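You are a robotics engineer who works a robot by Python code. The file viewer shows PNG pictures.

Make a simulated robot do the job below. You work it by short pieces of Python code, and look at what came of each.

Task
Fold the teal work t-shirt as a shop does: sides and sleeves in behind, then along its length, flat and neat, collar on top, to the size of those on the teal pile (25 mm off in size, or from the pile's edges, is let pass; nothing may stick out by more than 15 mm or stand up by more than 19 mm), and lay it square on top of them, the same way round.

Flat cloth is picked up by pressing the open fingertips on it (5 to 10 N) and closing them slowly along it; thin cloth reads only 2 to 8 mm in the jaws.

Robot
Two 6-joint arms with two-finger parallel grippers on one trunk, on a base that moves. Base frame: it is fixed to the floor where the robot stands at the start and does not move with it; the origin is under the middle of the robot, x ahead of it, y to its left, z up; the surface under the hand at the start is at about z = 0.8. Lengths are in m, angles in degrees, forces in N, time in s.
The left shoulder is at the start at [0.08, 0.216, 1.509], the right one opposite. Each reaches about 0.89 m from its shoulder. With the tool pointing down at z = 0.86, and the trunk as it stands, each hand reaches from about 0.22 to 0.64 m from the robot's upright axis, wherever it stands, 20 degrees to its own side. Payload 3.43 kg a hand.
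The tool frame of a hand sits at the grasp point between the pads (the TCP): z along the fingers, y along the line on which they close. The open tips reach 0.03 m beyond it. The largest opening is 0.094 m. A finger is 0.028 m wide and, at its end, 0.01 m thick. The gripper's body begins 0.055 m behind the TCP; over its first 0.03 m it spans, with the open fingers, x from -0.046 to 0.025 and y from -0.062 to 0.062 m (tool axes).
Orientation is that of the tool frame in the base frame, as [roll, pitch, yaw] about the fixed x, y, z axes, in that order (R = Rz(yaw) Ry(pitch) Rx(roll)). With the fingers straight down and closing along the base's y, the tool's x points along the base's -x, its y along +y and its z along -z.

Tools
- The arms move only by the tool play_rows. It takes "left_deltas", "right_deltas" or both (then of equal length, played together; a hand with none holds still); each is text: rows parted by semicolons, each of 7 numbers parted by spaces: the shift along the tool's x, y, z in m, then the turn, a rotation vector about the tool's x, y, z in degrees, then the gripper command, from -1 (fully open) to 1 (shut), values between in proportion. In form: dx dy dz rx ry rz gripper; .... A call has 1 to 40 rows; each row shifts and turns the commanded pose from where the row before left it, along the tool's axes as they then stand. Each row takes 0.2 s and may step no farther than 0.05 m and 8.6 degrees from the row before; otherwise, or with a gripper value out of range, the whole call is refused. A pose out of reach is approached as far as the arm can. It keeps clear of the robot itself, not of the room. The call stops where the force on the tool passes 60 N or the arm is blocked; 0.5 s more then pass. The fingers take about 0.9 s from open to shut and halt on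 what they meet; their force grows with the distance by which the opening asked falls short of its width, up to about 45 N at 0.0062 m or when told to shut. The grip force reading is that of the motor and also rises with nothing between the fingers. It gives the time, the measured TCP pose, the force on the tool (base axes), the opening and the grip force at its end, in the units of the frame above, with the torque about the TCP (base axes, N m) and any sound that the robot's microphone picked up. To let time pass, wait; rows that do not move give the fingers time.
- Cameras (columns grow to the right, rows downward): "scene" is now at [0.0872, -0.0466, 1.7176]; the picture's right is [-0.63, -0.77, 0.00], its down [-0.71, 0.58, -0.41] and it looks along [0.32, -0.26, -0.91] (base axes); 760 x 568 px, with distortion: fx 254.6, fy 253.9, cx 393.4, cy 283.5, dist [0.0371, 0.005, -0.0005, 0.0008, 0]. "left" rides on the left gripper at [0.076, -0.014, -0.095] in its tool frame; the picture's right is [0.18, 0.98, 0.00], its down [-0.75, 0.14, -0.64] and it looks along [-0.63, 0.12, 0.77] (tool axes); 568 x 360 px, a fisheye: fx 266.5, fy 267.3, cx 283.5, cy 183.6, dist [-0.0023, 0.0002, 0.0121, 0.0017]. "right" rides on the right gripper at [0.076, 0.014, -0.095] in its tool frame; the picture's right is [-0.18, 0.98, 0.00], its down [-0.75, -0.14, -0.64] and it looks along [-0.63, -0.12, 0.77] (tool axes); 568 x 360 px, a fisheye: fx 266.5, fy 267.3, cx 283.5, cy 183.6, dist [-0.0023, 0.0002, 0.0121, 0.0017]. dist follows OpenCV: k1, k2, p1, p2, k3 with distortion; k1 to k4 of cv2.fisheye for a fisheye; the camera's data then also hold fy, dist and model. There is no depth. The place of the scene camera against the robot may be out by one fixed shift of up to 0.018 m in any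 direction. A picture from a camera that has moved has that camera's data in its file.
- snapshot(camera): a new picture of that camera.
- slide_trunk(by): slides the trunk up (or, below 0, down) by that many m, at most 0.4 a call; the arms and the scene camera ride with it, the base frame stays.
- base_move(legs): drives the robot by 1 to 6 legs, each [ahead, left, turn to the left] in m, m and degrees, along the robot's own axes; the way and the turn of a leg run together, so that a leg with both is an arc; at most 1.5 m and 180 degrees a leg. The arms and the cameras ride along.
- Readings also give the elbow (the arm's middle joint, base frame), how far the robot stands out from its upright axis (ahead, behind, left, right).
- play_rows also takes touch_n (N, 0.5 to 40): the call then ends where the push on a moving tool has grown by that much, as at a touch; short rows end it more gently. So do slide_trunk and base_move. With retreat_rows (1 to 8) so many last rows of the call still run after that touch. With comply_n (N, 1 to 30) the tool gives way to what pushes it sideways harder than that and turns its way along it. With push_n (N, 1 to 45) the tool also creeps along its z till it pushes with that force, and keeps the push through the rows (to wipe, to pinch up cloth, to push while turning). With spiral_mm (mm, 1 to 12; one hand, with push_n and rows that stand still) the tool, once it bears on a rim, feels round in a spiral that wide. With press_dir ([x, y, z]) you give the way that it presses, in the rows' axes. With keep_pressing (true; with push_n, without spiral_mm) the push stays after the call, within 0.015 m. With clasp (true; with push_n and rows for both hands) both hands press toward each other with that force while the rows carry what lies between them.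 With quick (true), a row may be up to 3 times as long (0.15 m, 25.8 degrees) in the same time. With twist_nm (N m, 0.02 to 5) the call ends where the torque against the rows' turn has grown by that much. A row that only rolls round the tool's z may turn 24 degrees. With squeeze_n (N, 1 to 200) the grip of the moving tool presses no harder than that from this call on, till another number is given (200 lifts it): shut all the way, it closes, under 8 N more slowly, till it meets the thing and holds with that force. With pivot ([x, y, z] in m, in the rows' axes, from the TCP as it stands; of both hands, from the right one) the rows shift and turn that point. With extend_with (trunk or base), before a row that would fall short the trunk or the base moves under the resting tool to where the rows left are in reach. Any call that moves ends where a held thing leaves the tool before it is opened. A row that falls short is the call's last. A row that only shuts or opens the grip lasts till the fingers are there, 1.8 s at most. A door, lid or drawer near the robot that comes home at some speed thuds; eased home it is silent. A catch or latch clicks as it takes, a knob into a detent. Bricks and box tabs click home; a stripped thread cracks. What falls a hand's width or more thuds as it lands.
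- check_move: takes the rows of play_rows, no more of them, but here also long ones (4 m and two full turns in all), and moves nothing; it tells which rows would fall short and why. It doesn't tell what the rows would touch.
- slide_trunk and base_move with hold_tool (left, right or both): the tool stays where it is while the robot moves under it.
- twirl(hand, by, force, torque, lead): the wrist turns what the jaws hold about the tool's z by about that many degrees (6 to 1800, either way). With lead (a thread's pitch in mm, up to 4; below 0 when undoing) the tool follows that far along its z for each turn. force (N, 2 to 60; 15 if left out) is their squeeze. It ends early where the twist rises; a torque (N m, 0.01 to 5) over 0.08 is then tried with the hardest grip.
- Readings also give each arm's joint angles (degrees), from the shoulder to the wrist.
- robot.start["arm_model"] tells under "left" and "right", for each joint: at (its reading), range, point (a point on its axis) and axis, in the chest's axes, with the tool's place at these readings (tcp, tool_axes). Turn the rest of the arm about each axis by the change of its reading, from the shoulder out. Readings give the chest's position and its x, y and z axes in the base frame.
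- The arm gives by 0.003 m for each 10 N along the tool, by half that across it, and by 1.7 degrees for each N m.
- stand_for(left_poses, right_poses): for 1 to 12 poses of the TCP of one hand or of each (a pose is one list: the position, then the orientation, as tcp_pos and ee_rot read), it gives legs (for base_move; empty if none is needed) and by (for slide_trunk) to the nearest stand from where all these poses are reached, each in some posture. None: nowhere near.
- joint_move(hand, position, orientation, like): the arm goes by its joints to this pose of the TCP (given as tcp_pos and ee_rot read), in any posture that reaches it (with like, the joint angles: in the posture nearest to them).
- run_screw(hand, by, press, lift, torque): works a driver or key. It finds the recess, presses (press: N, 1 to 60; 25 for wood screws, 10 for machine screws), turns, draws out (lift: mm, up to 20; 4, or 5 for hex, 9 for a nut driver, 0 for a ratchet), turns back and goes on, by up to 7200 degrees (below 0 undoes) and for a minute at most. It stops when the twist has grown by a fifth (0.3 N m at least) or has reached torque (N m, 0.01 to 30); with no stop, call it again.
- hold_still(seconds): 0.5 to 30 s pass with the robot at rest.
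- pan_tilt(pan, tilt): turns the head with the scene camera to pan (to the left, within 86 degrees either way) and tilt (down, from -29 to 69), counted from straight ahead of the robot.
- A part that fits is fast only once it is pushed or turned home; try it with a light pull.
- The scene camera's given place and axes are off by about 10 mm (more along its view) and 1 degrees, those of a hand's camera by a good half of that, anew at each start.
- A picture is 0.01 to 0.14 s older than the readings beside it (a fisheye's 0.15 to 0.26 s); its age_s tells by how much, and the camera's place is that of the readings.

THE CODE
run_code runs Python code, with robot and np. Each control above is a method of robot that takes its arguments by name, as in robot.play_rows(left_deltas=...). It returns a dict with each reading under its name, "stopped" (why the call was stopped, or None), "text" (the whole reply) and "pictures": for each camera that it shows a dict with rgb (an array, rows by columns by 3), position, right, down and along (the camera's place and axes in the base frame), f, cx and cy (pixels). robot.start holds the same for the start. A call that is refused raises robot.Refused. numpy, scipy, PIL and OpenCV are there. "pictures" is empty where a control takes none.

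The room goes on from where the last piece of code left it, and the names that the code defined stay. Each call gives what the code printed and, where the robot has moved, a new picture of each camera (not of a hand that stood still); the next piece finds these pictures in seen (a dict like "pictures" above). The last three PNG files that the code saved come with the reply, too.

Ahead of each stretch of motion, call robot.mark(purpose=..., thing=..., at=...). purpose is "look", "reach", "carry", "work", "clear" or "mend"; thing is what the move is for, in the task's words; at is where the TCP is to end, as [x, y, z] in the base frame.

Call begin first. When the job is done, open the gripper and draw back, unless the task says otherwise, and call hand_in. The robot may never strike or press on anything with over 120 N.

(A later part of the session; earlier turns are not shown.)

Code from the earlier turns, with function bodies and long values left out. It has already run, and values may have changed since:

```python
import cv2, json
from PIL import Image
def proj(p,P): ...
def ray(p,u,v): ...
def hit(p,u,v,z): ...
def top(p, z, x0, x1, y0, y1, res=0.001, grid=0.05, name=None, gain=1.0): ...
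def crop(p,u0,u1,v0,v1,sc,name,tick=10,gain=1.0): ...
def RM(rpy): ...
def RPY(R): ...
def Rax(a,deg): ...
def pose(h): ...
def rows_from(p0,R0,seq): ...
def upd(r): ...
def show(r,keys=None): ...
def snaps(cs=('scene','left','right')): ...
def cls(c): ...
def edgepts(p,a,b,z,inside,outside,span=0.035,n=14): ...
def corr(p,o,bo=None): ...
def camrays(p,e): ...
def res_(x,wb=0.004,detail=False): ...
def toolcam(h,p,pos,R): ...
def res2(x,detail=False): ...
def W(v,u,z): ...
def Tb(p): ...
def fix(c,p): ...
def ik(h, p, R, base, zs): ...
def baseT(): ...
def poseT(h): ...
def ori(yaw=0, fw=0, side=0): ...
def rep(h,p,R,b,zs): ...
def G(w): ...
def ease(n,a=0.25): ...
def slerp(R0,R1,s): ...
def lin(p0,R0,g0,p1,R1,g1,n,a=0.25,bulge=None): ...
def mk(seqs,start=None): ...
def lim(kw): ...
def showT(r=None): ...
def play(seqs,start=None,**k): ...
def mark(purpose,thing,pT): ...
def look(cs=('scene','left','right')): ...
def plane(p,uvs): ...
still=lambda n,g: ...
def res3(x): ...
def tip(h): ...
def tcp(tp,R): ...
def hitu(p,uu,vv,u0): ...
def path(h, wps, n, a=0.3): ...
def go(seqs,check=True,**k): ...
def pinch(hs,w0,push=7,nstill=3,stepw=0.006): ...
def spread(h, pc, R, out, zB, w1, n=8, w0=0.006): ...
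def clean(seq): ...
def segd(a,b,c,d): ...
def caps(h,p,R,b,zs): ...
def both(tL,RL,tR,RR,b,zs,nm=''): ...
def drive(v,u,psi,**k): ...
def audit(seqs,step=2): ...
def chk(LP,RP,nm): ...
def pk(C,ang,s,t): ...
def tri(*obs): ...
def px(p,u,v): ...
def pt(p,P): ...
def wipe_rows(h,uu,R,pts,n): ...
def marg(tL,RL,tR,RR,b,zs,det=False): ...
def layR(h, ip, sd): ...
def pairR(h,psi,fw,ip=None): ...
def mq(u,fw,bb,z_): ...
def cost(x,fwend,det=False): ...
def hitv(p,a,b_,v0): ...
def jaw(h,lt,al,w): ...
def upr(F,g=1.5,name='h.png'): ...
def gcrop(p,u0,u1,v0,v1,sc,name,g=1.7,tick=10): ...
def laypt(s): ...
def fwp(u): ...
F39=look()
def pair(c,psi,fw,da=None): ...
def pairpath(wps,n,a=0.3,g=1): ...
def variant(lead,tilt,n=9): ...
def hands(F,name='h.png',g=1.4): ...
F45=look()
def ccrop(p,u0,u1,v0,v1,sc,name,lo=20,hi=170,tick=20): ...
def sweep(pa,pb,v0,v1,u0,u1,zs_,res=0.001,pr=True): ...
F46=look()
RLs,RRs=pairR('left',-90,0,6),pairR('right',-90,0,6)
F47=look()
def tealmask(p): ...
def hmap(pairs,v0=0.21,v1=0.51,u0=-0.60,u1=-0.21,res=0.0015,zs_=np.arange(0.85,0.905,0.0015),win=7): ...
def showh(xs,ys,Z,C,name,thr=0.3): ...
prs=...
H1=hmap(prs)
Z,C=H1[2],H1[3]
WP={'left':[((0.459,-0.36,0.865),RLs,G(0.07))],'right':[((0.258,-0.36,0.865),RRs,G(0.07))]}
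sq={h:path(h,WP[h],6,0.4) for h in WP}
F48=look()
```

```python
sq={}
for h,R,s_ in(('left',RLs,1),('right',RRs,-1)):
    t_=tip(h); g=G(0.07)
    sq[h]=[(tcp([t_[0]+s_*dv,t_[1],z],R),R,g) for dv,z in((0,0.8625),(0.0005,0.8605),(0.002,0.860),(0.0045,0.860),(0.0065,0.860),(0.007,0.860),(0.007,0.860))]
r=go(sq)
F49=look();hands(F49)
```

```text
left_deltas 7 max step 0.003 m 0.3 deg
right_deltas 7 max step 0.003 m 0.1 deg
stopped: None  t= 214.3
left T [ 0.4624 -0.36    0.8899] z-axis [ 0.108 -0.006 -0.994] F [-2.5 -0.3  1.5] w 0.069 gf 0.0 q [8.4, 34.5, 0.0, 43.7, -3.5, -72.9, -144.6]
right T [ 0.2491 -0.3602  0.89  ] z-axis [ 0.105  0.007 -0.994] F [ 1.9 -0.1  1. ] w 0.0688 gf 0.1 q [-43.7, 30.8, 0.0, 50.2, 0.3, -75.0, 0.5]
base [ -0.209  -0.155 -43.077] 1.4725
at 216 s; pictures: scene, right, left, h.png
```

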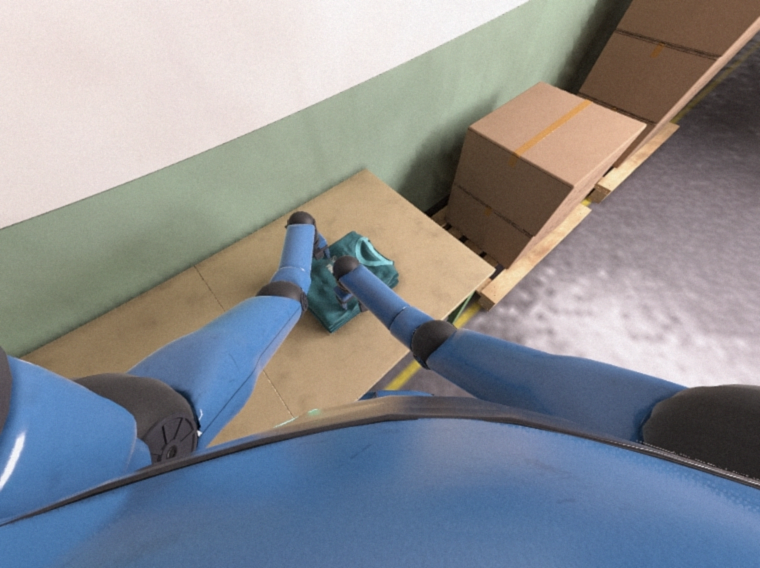

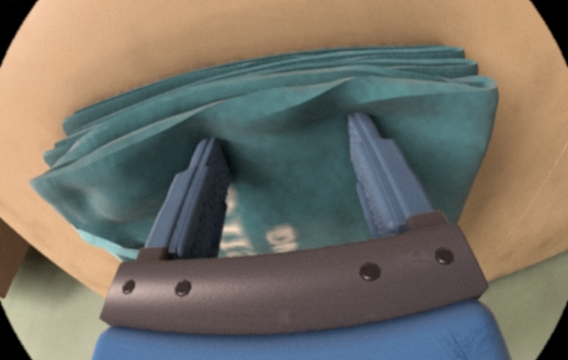

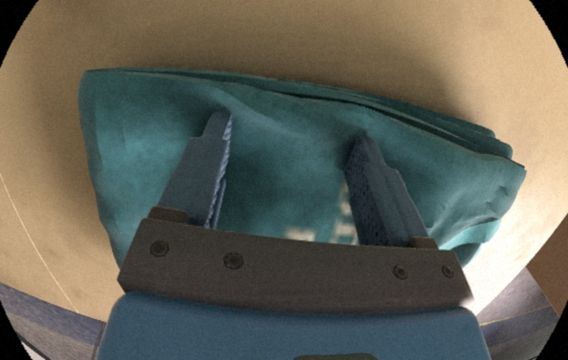

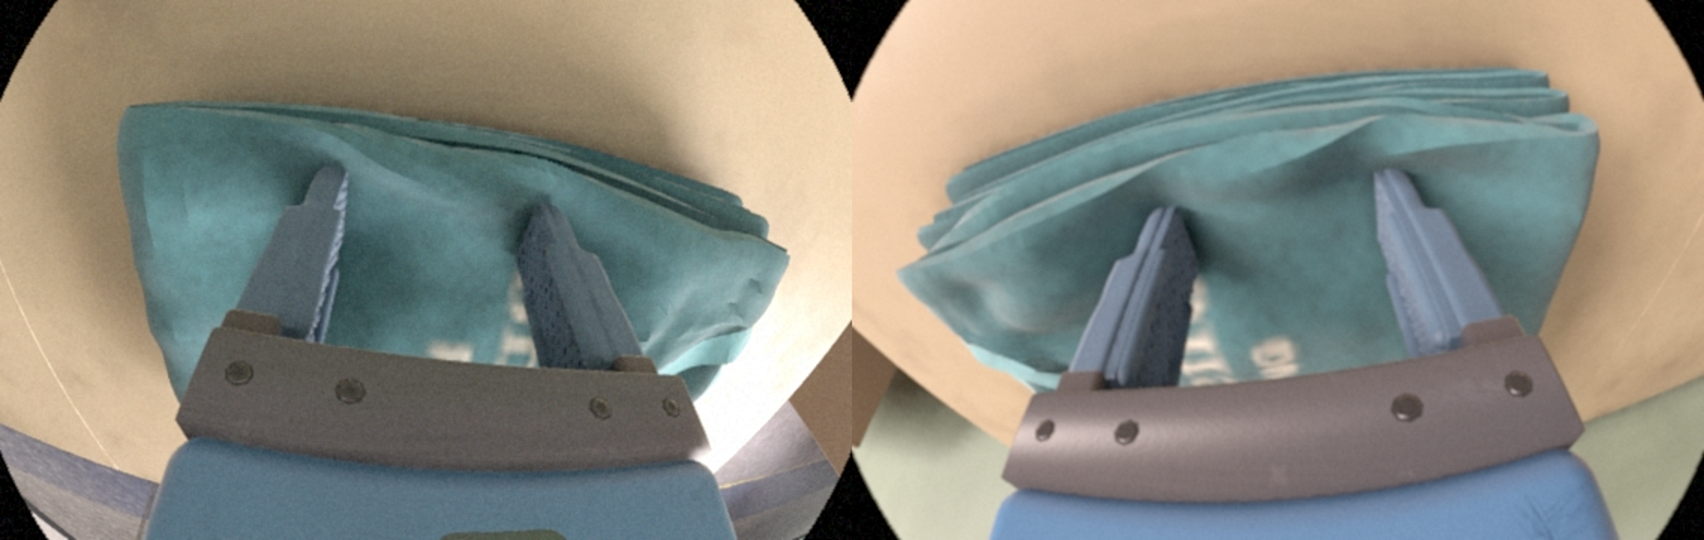

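```python
mark('clear','folded teal t-shirt',(0.36,-0.36,0.965))
WP={h:[(tip(h)+[0,0,0.075],R,G(0.07))] for h,R in(('left',RLs),('right',RRs))}
sq={h:path(h,WP[h],7,0.45) for h in WP}
r=go(sq)
F50=look();hands(F50)
ccrop(F50['left'],120,480,40,260,4,'l.png',20,200)
ccrop(F50['right'],60,460,10,260,4,'r.png',20,200)
```

```text
left_deltas 7 max step 0.016 m 0.1 deg
right_deltas 7 max step 0.016 m 0.1 deg
stopped: None  t= 218.9
left T [ 0.463  -0.3604  0.9648] z-axis [ 0.103  0.001 -0.995] F [-1.7 -0.9 -0.5] w 0.069 gf 0.1 q [8.3, 31.7, 0.0, 62.4, -3.4, -89.2, -145.6]
right T [ 0.2482 -0.3597  0.9646] z-axis [ 0.105 -0.005 -0.995] F [ 0.9  1.7 -1.8] w 0.0688 gf 0.1 q [-44.0, 28.3, 0.0, 67.9, -0.4, -90.2, 0.9]
base [ -0.208  -0.155 -43.077] 1.4725
at 219 s; pictures: scene, right, left, h.png, l.png, r.png
```

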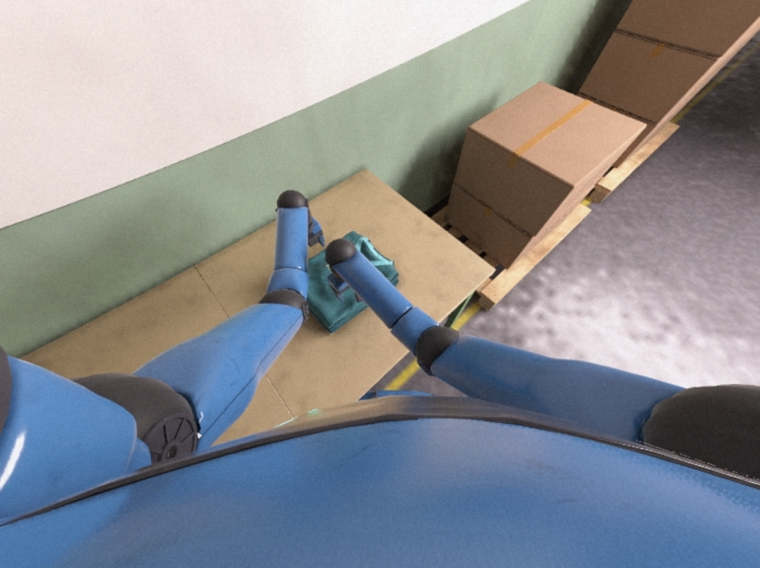

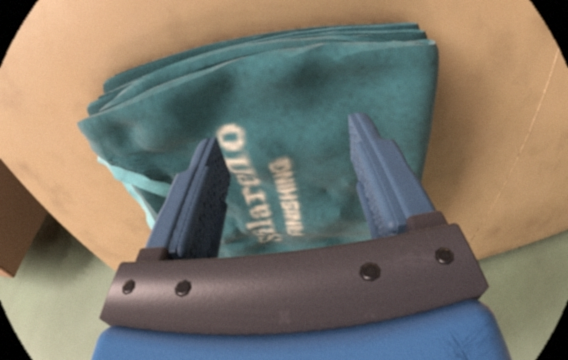

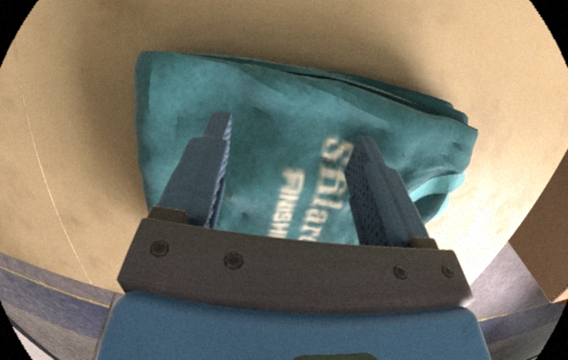

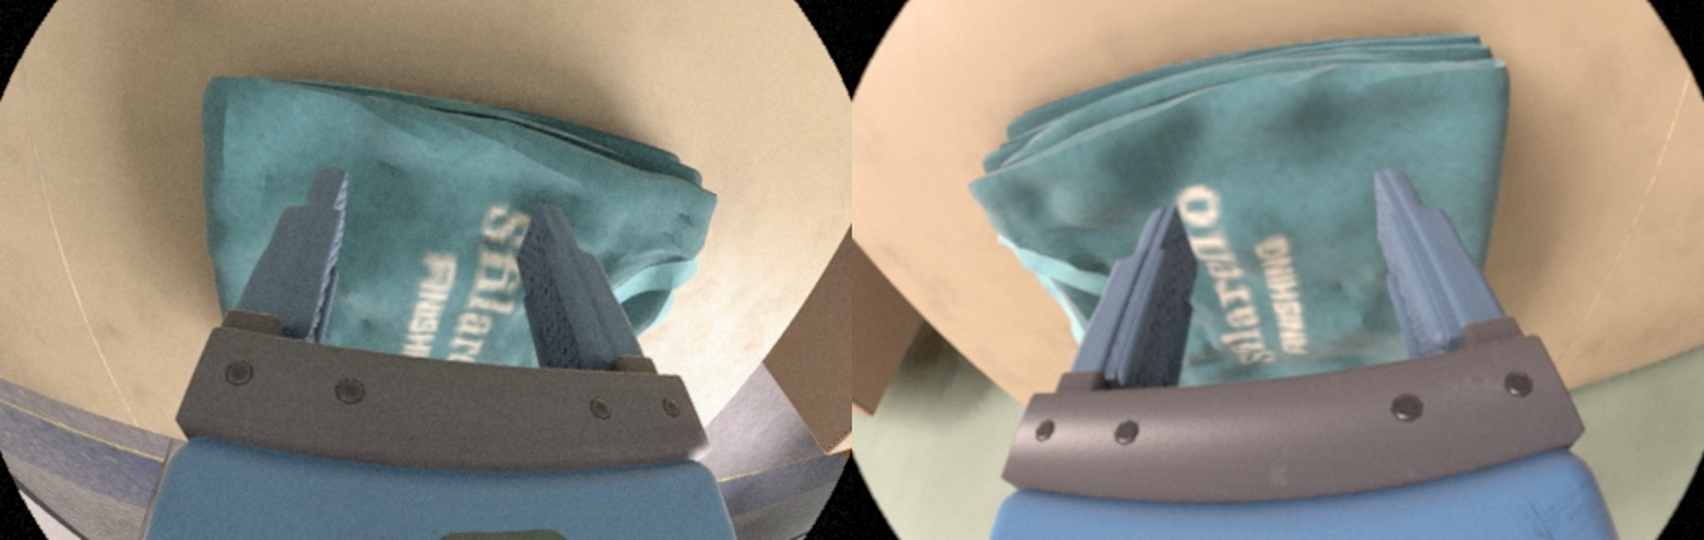

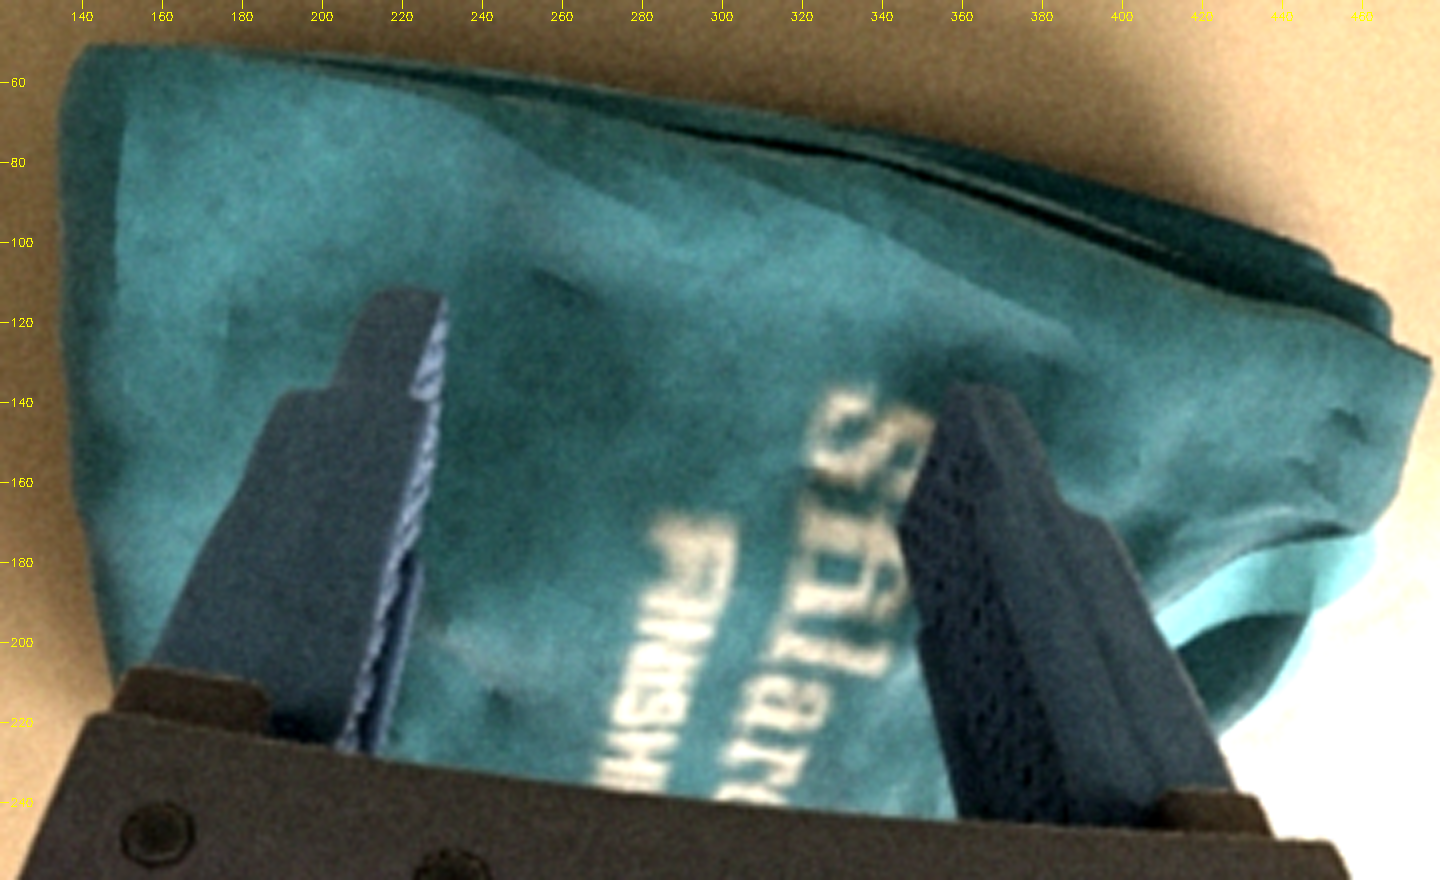

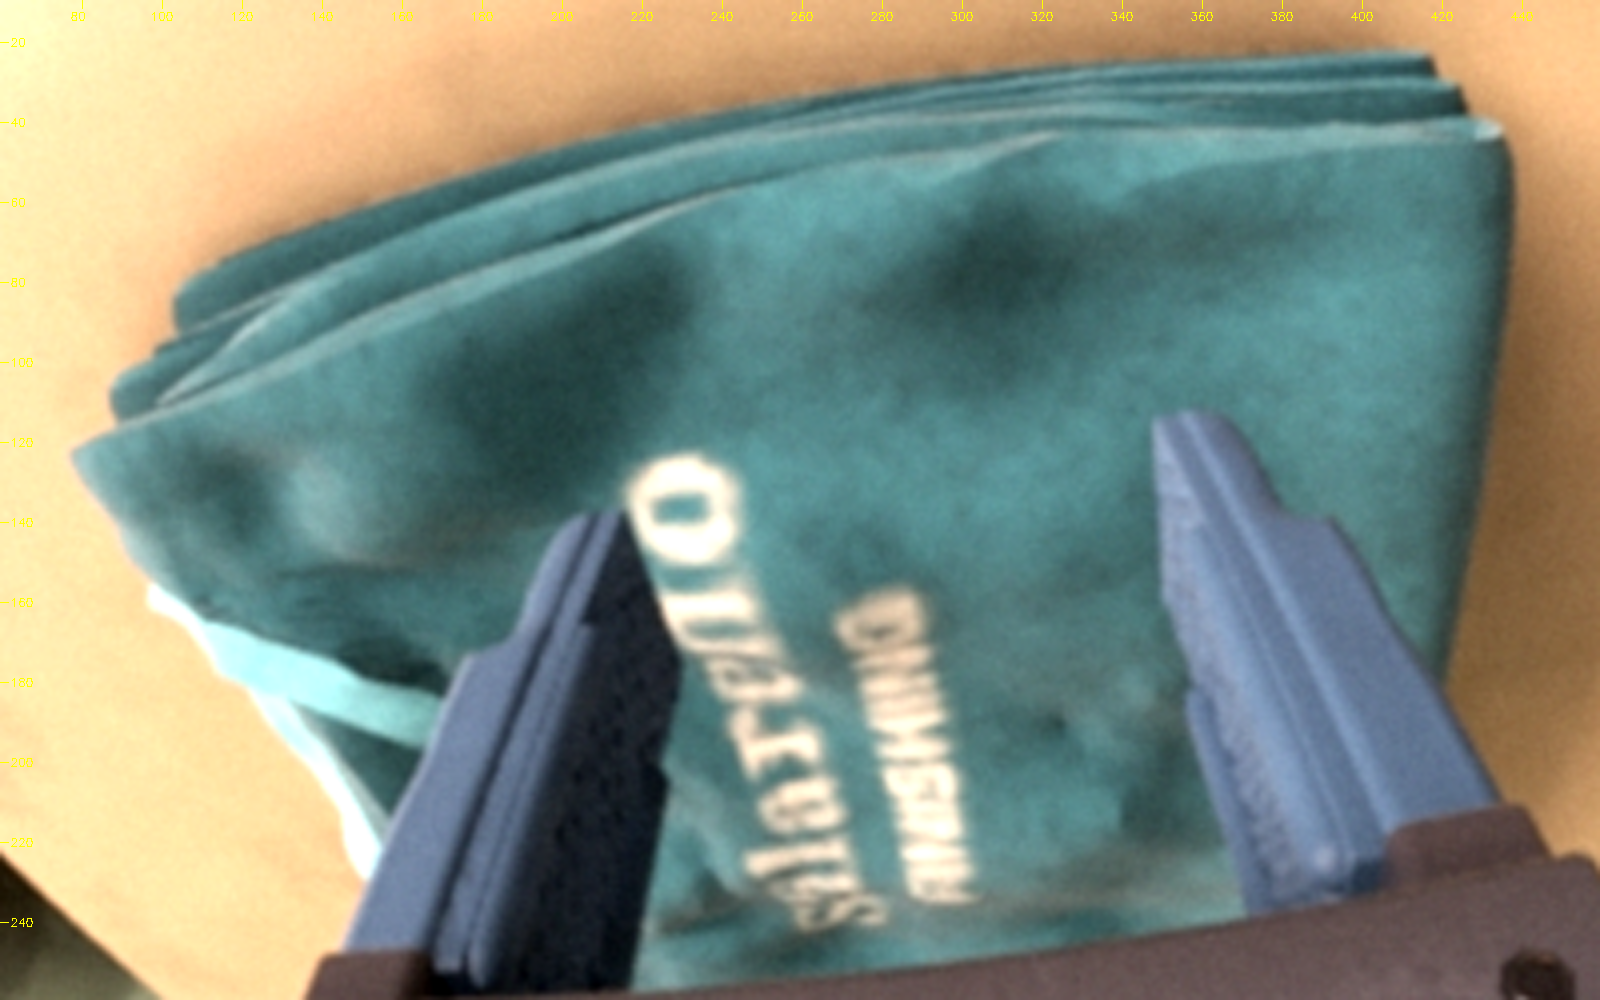

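```python
Lc,Rc=F50['left'],F50['right']
for nm,l,r_ in(('l top',(340,208),(247,225)),('a',(317,211),(258,210)),('r',(311,229),(253,195)),('F',(293,170),(295,235)),('S',(281,219),(290,202)),('H',(277,234),(287,190))):
    print(nm,tri(px(Lc,*l),px(Rc,*r_)))
H=hmap([(Lc,Rc)],win=5);Z,C=H[2],H[3];print(np.percentile(Z[C>0.45],[5,25,50,75,95]),(C>0.45).mean());showh(*H,'hm.png',0.45)
```

```text
l top (array([ 0.3862, -0.424 ,  0.8813]), [0.0, 0.0])
a (array([ 0.3727, -0.4074,  0.8734]), [0.0013, 0.0013])
r (array([ 0.349 , -0.4068,  0.8738]), [0.0007, 0.0007])
F (array([ 0.4178, -0.3748,  0.8797]), [0.002, 0.002])
S (array([ 0.3617, -0.373 ,  0.8781]), [0.0002, 0.0002])
H (array([ 0.3426, -0.3726,  0.8796]), [0.0004, 0.0004])
[0.8515 0.865  0.874  0.8785 0.883 ] 0.12441637964026024
at 219 s; pictures: hm.png
```

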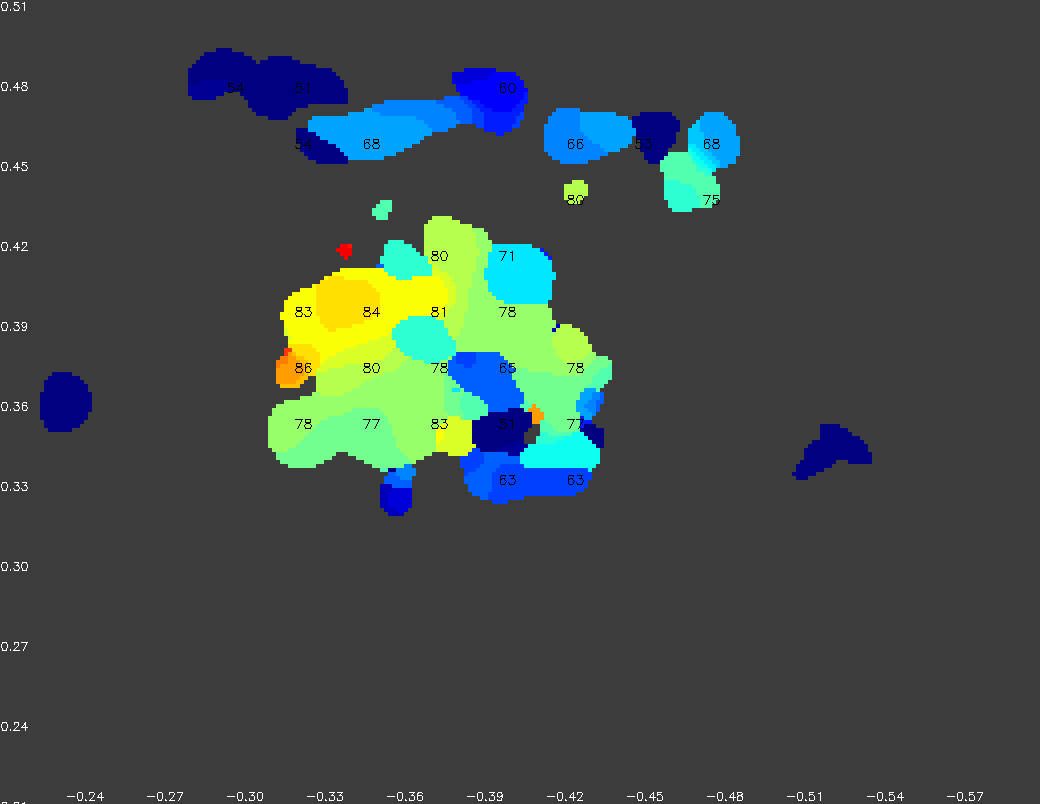

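```python
mark('clear','folded teal t-shirt',(0.27,-0.34,1.05))
WP={'left':[((0.455,-0.295,0.95),RLs,G(0.085))],'right':[((0.243,-0.425,0.95),RRs,G(0.085))]}
sq={h:path(h,WP[h],5,0.4) for h in WP}
r=go(sq)
F51=look()
H2=hmap([(F50['left'],F51['left']),(F50['right'],F51['right'])],win=6);showh(*H2,'hm.png',0.4)
Z,C=H2[2],H2[3];print(np.percentile(Z[C>0.4],[5,25,50,75,95,99]),(C>0.4).mean())
hands(F51)
```

```text
left_deltas 5 max step 0.019 m 0.1 deg
right_deltas 5 max step 0.019 m 0.1 deg
stopped: None  t= 220.5
left T [ 0.4517 -0.2954  0.9796] z-axis [ 0.106  0.004 -0.994] F [-2.  -0.5 -0.4] w 0.0858 gf 0.1 q [13.6, 23.5, 0.0, 78.3, -3.2, -96.5, -150.8]
right T [ 0.2399 -0.4252  0.9792] z-axis [ 0.103  0.007 -0.995] F [ 1.8  2.8 -1.3] w 0.0835 gf 0.0 q [-36.5, 27.6, 0.0, 71.8, 1.0, -93.5, -6.4]
base [ -0.208  -0.155 -43.077] 1.4725
[0.853  0.8665 0.8725 0.8755 0.8815 0.8875] 0.6488901645618064
at 221 s; pictures: scene, right, left, hm.png, h.png
```

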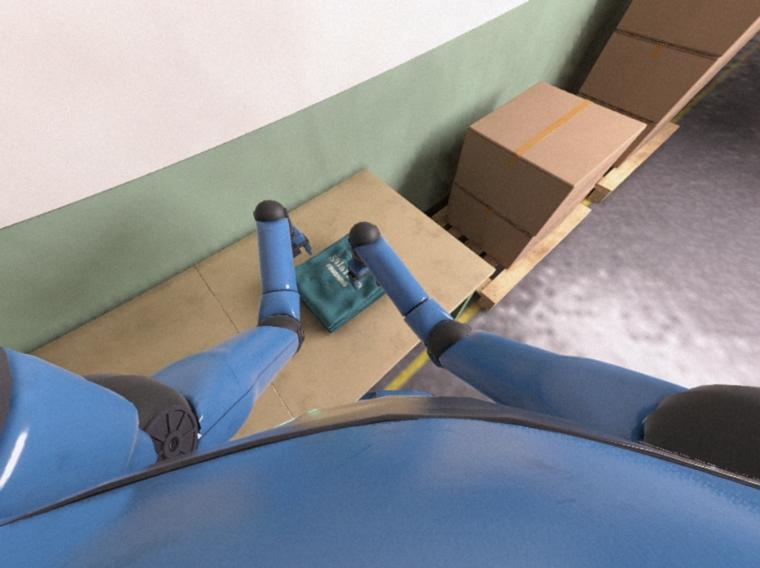

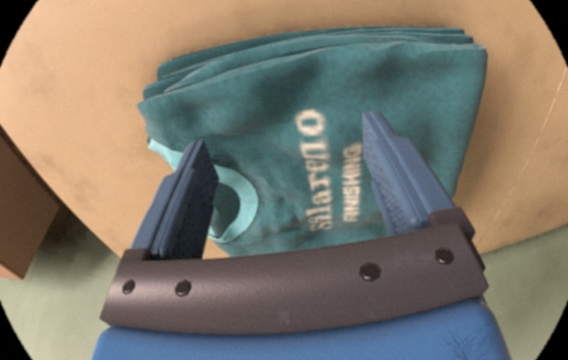

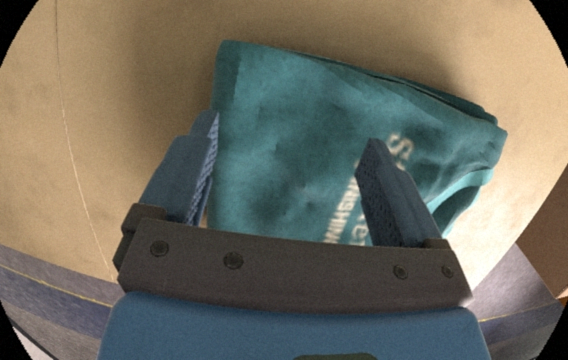

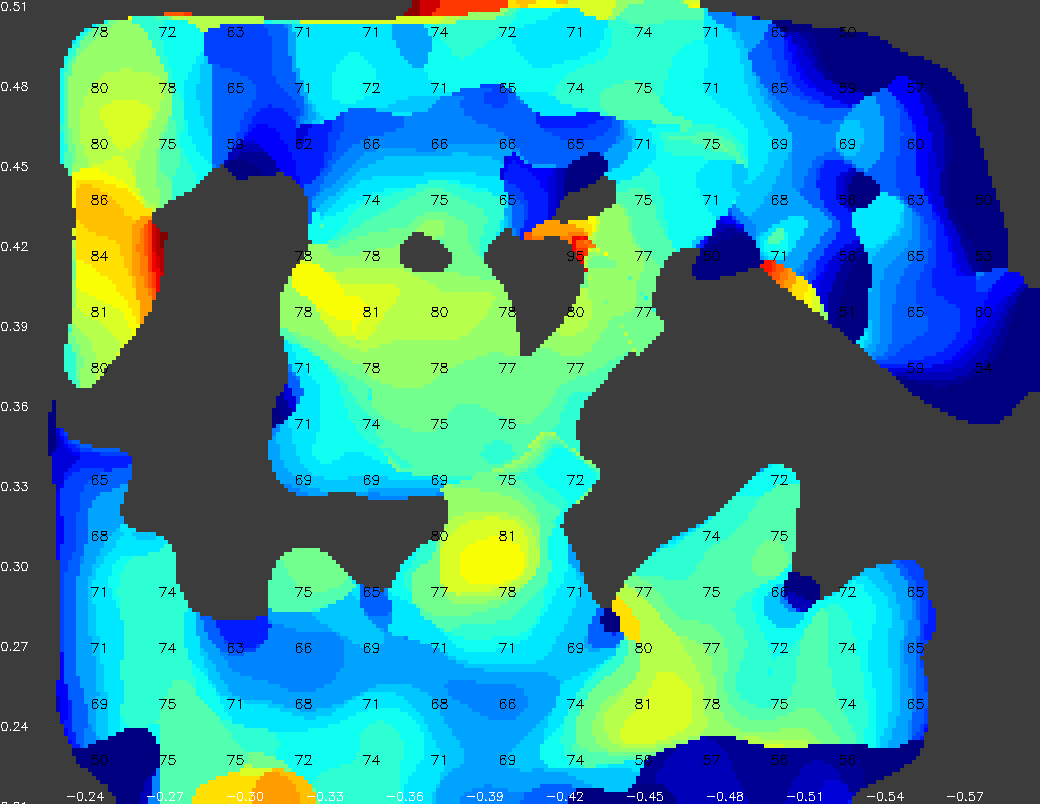

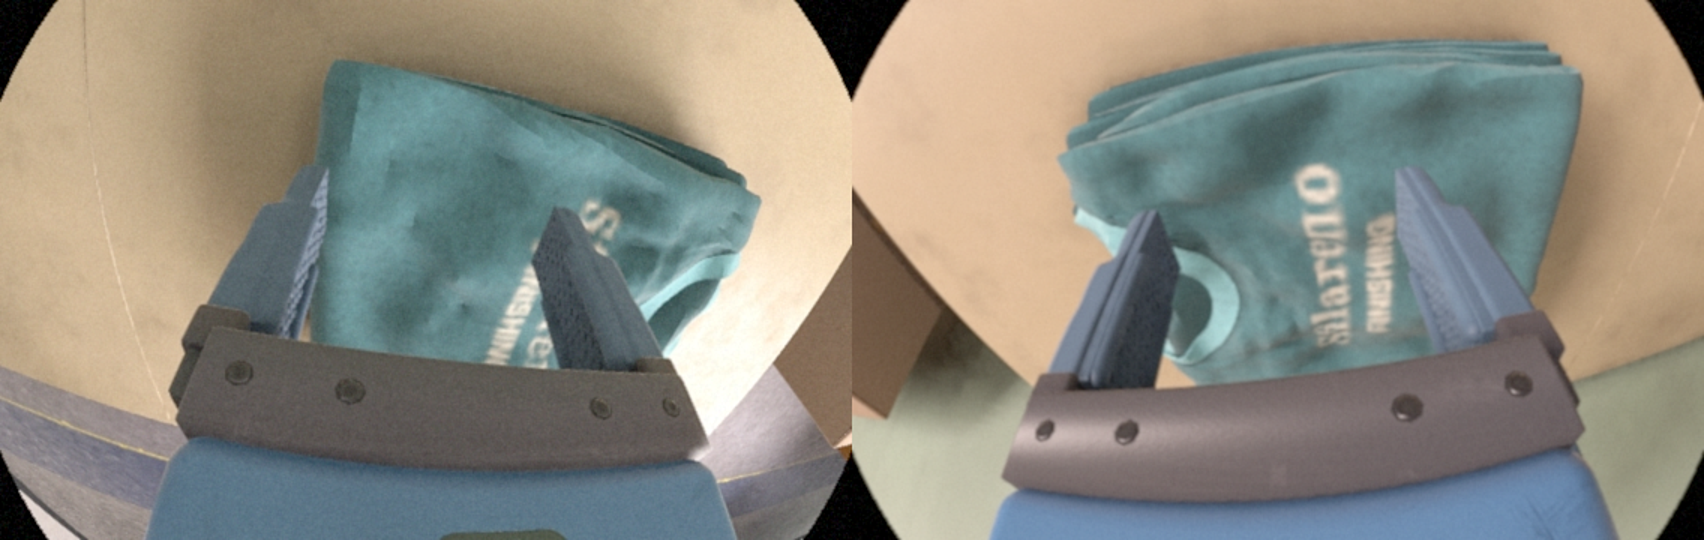

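```python
mark('clear','folded teal t-shirt',(0.22,-0.36,1.05))
WP={'left':[((0.40,-0.10,1.02),pairR('left',-70,0,6),-1)],'right':[((0.07,-0.58,1.02),pairR('right',-90,0,6),-1)]}
sq={h:path(h,WP[h],9,0.35) for h in WP}
audit(sq,4)
r=go(sq)
F52=look()
hands(F52)
ccrop(F52['scene'],280,420,215,345,9,'s.png',20,200,10)
a=top(F52['scene'],0.868,0.17,0.55,-0.63,-0.18,res=0.0006,gain=1.5);b_=top(F39['scene'],0.845,0.17,0.55,-0.63,-0.18,res=0.0006,gain=1.5)
Image.fromarray(np.hstack([a,b_])).save('t.png')
```

```text
row 9      L[  35    9  112   -3 -116 -153] 0.442 J6 | R[ -11   12  108   -3 -115   30] 0.459 J6 | gap 0.331 up-up body 0.109
row 5      L[  24   13  101   -3 -109 -151] 0.492 | R[ -24   16   97   -2 -107   19] 0.508 | gap 0.285 fore-bar body 0.098
row 1      L[  14   23   80   -3  -97 -151] 0.569 | R[-36  27  74  -1 -95   7] 0.589 | gap 0.132 bar-bar body 0.098
left_deltas 9 max step 0.032 m 2.9 deg
right_deltas 9 max step 0.036 m 0.1 deg
stopped: None  t= 222.9
left T [ 0.3977 -0.1006  1.0476] z-axis [ 0.104  0.034 -0.994] F [-0.6  0.   1. ] w 0.0929 gf 0.1 q [34.7, 8.8, 0.0, 112.2, -3.1, -115.3, -153.1]
right T [ 0.0663 -0.5796  1.05  ] z-axis [ 0.105  0.002 -0.995] F [-0.6  1.9 -2.2] w 0.0936 gf 0.0 q [-11.2, 11.8, 0.0, 108.5, 3.6, -115.3, -30.2]
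base [ -0.208  -0.155 -43.077] 1.4725
at 223 s; pictures: scene, right, left, h.png, s.png, t.png
```

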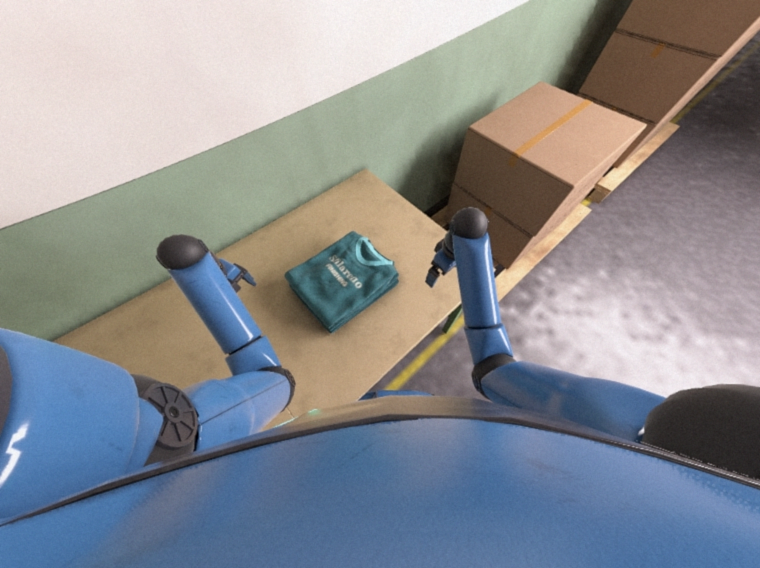

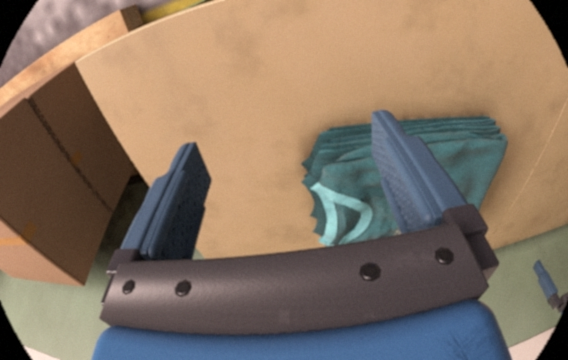

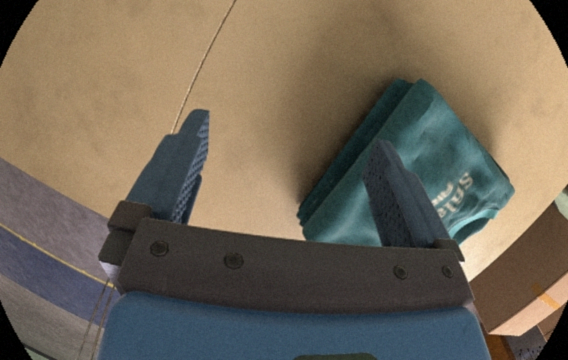

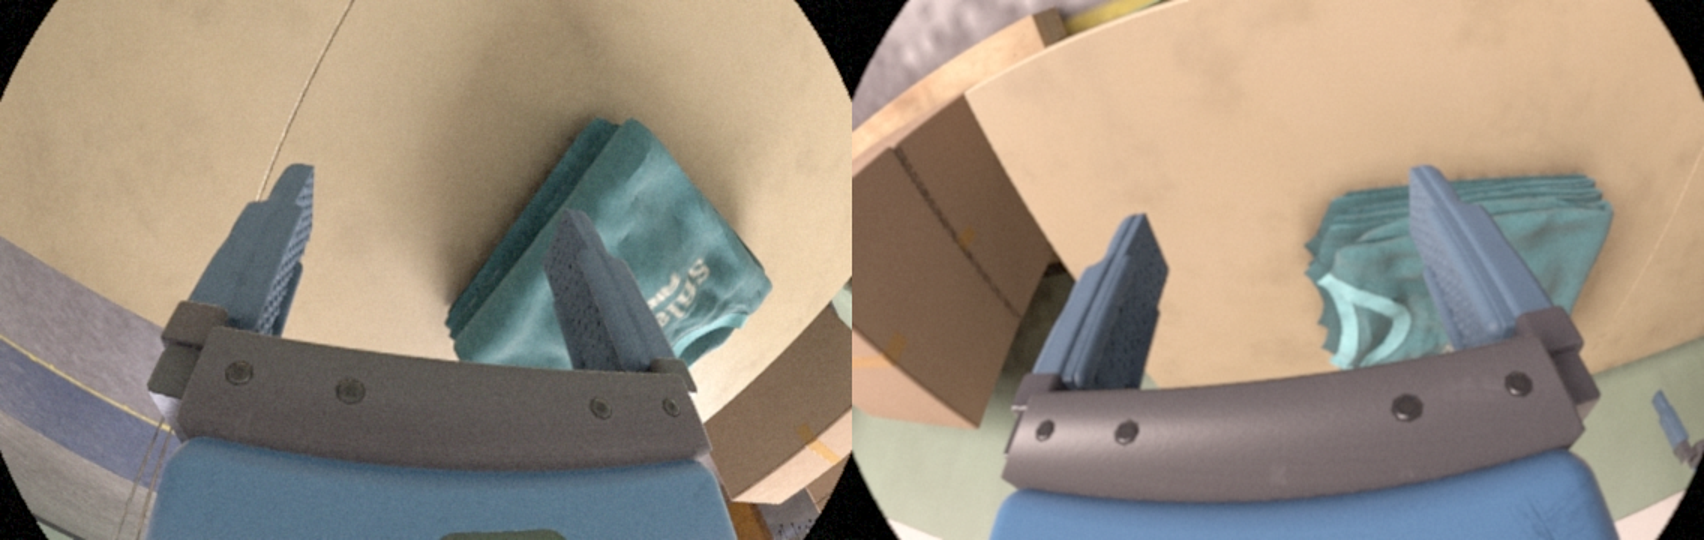

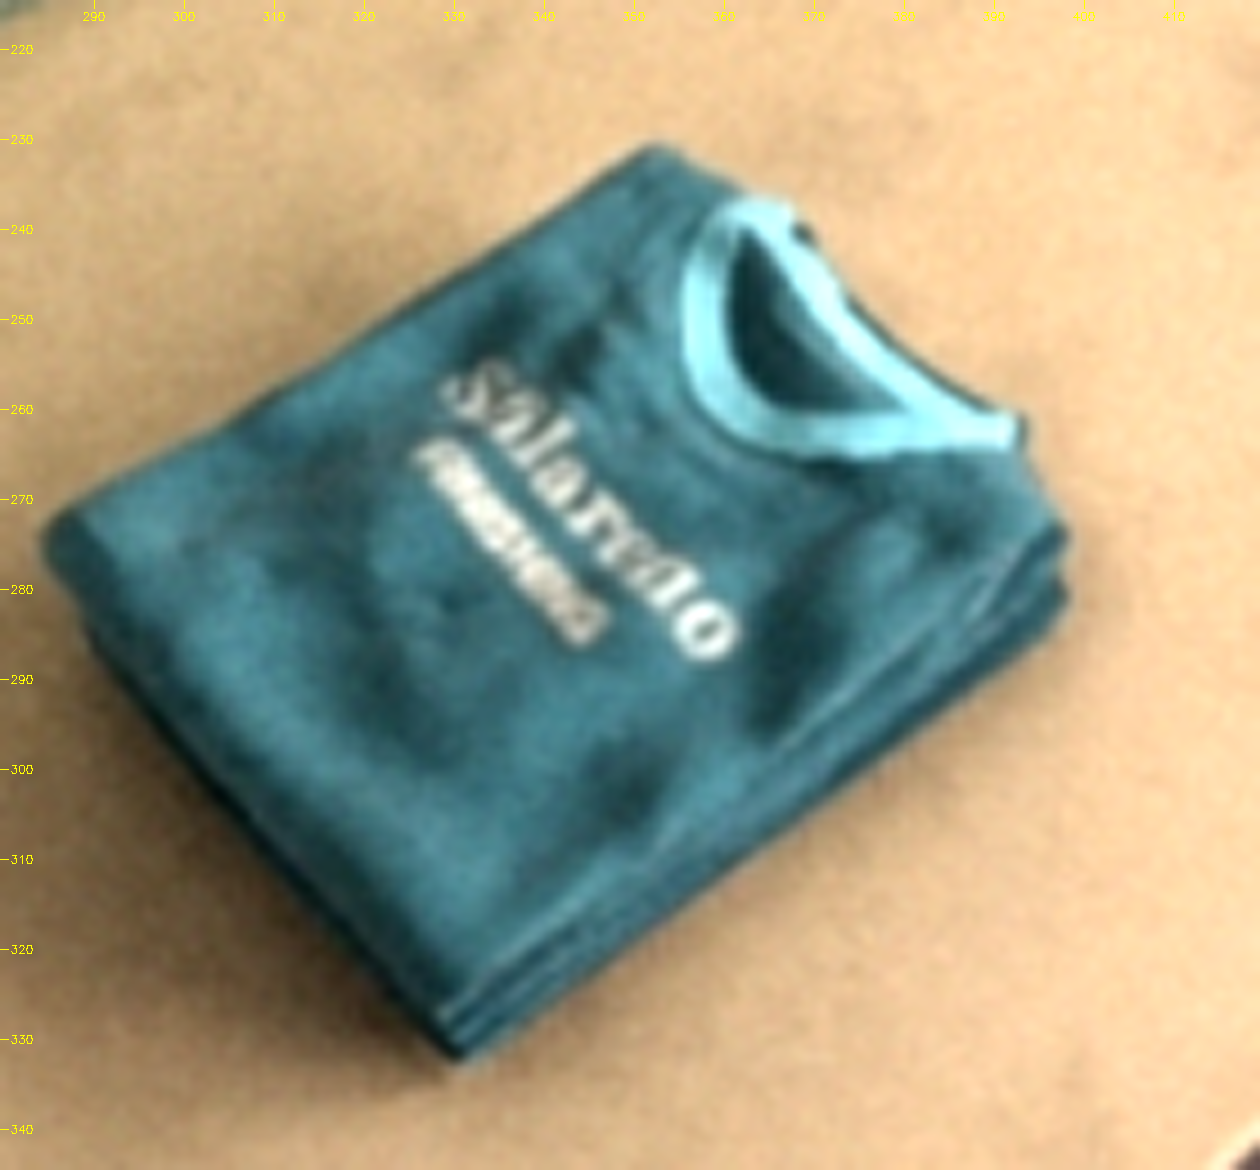

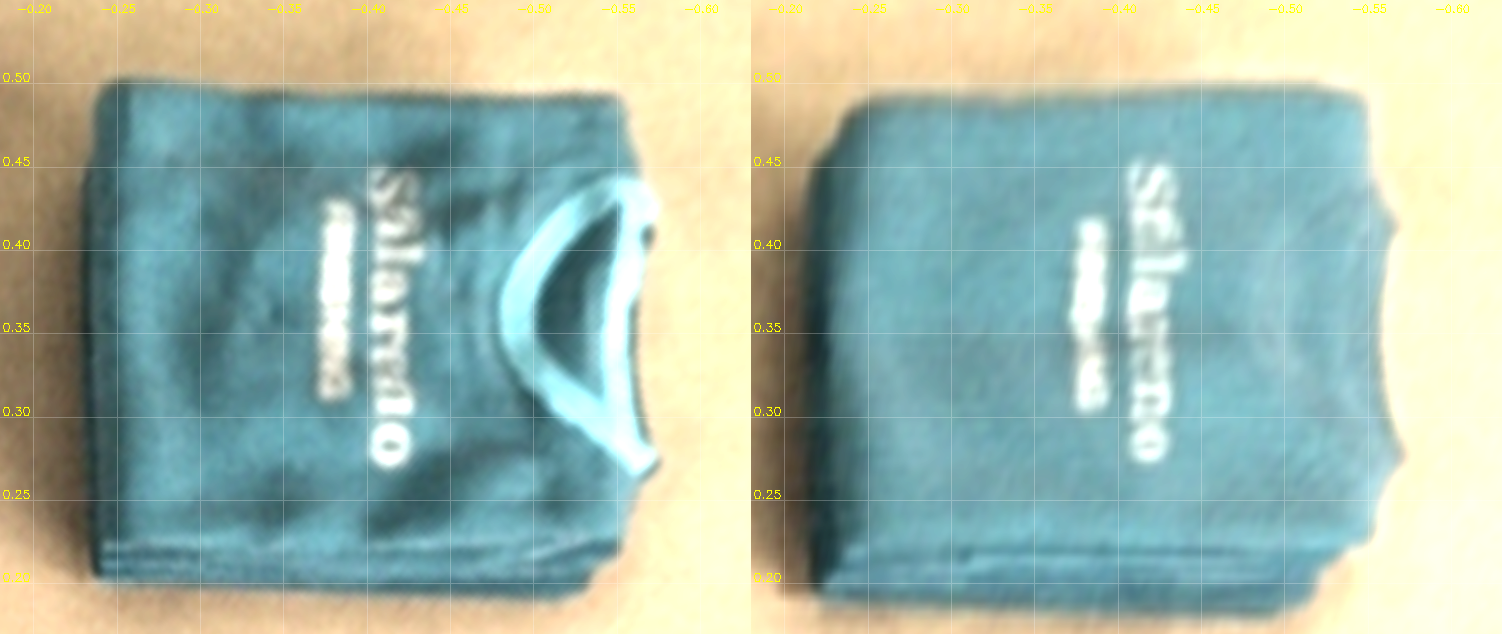

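```python
prs=[(F50['left'],F51['left']),(F50['right'],F51['right']),(F51['left'],F52['left']),(F51['right'],F52['right']),(F50['right'],F52['right']),(F52['scene'],F52['right']),(F52['scene'],F51['right'])]
H3=hmap(prs,win=6);showh(*H3,'hm.png',0.35)
Z,C=H3[2],H3[3];print(np.percentile(Z[C>0.35],[5,25,50,75,95,99]),(C>0.35).mean())
S=F52['scene']
print('collar front outer',tri(px(S,357.5,257),px(F52['right'],373,213),px(F51['right'],259,199)))
print('fold far corner',tri(px(S,287,271.5),px(F52['left'],421,80),px(F51['left'],226,41)))
print('fold near corner',tri(px(S,329,328),px(F52['right'],507,140),px(F51['right'],486,48)))
ccrop(F52['left'],285,525,65,255,6,'l.png',10,190)
ccrop(F52['right'],290,520,105,255,6,'r.png',20,190)
```

```text
[0.856  0.8695 0.874  0.877  0.8845 0.898 ] 0.7385572139303482
collar front outer (array([ 0.3689, -0.4763,  0.8668]), [0.012, 0.0113, 0.0026])
fold far corner (array([ 0.4995, -0.2424,  0.8613]), [0.0139, 0.0085, 0.0063])
fold near corner (array([ 0.2217, -0.2431,  0.8712]), [0.0029, 0.0016, 0.0013])
at 223 s; pictures: hm.png, l.png, r.png
```

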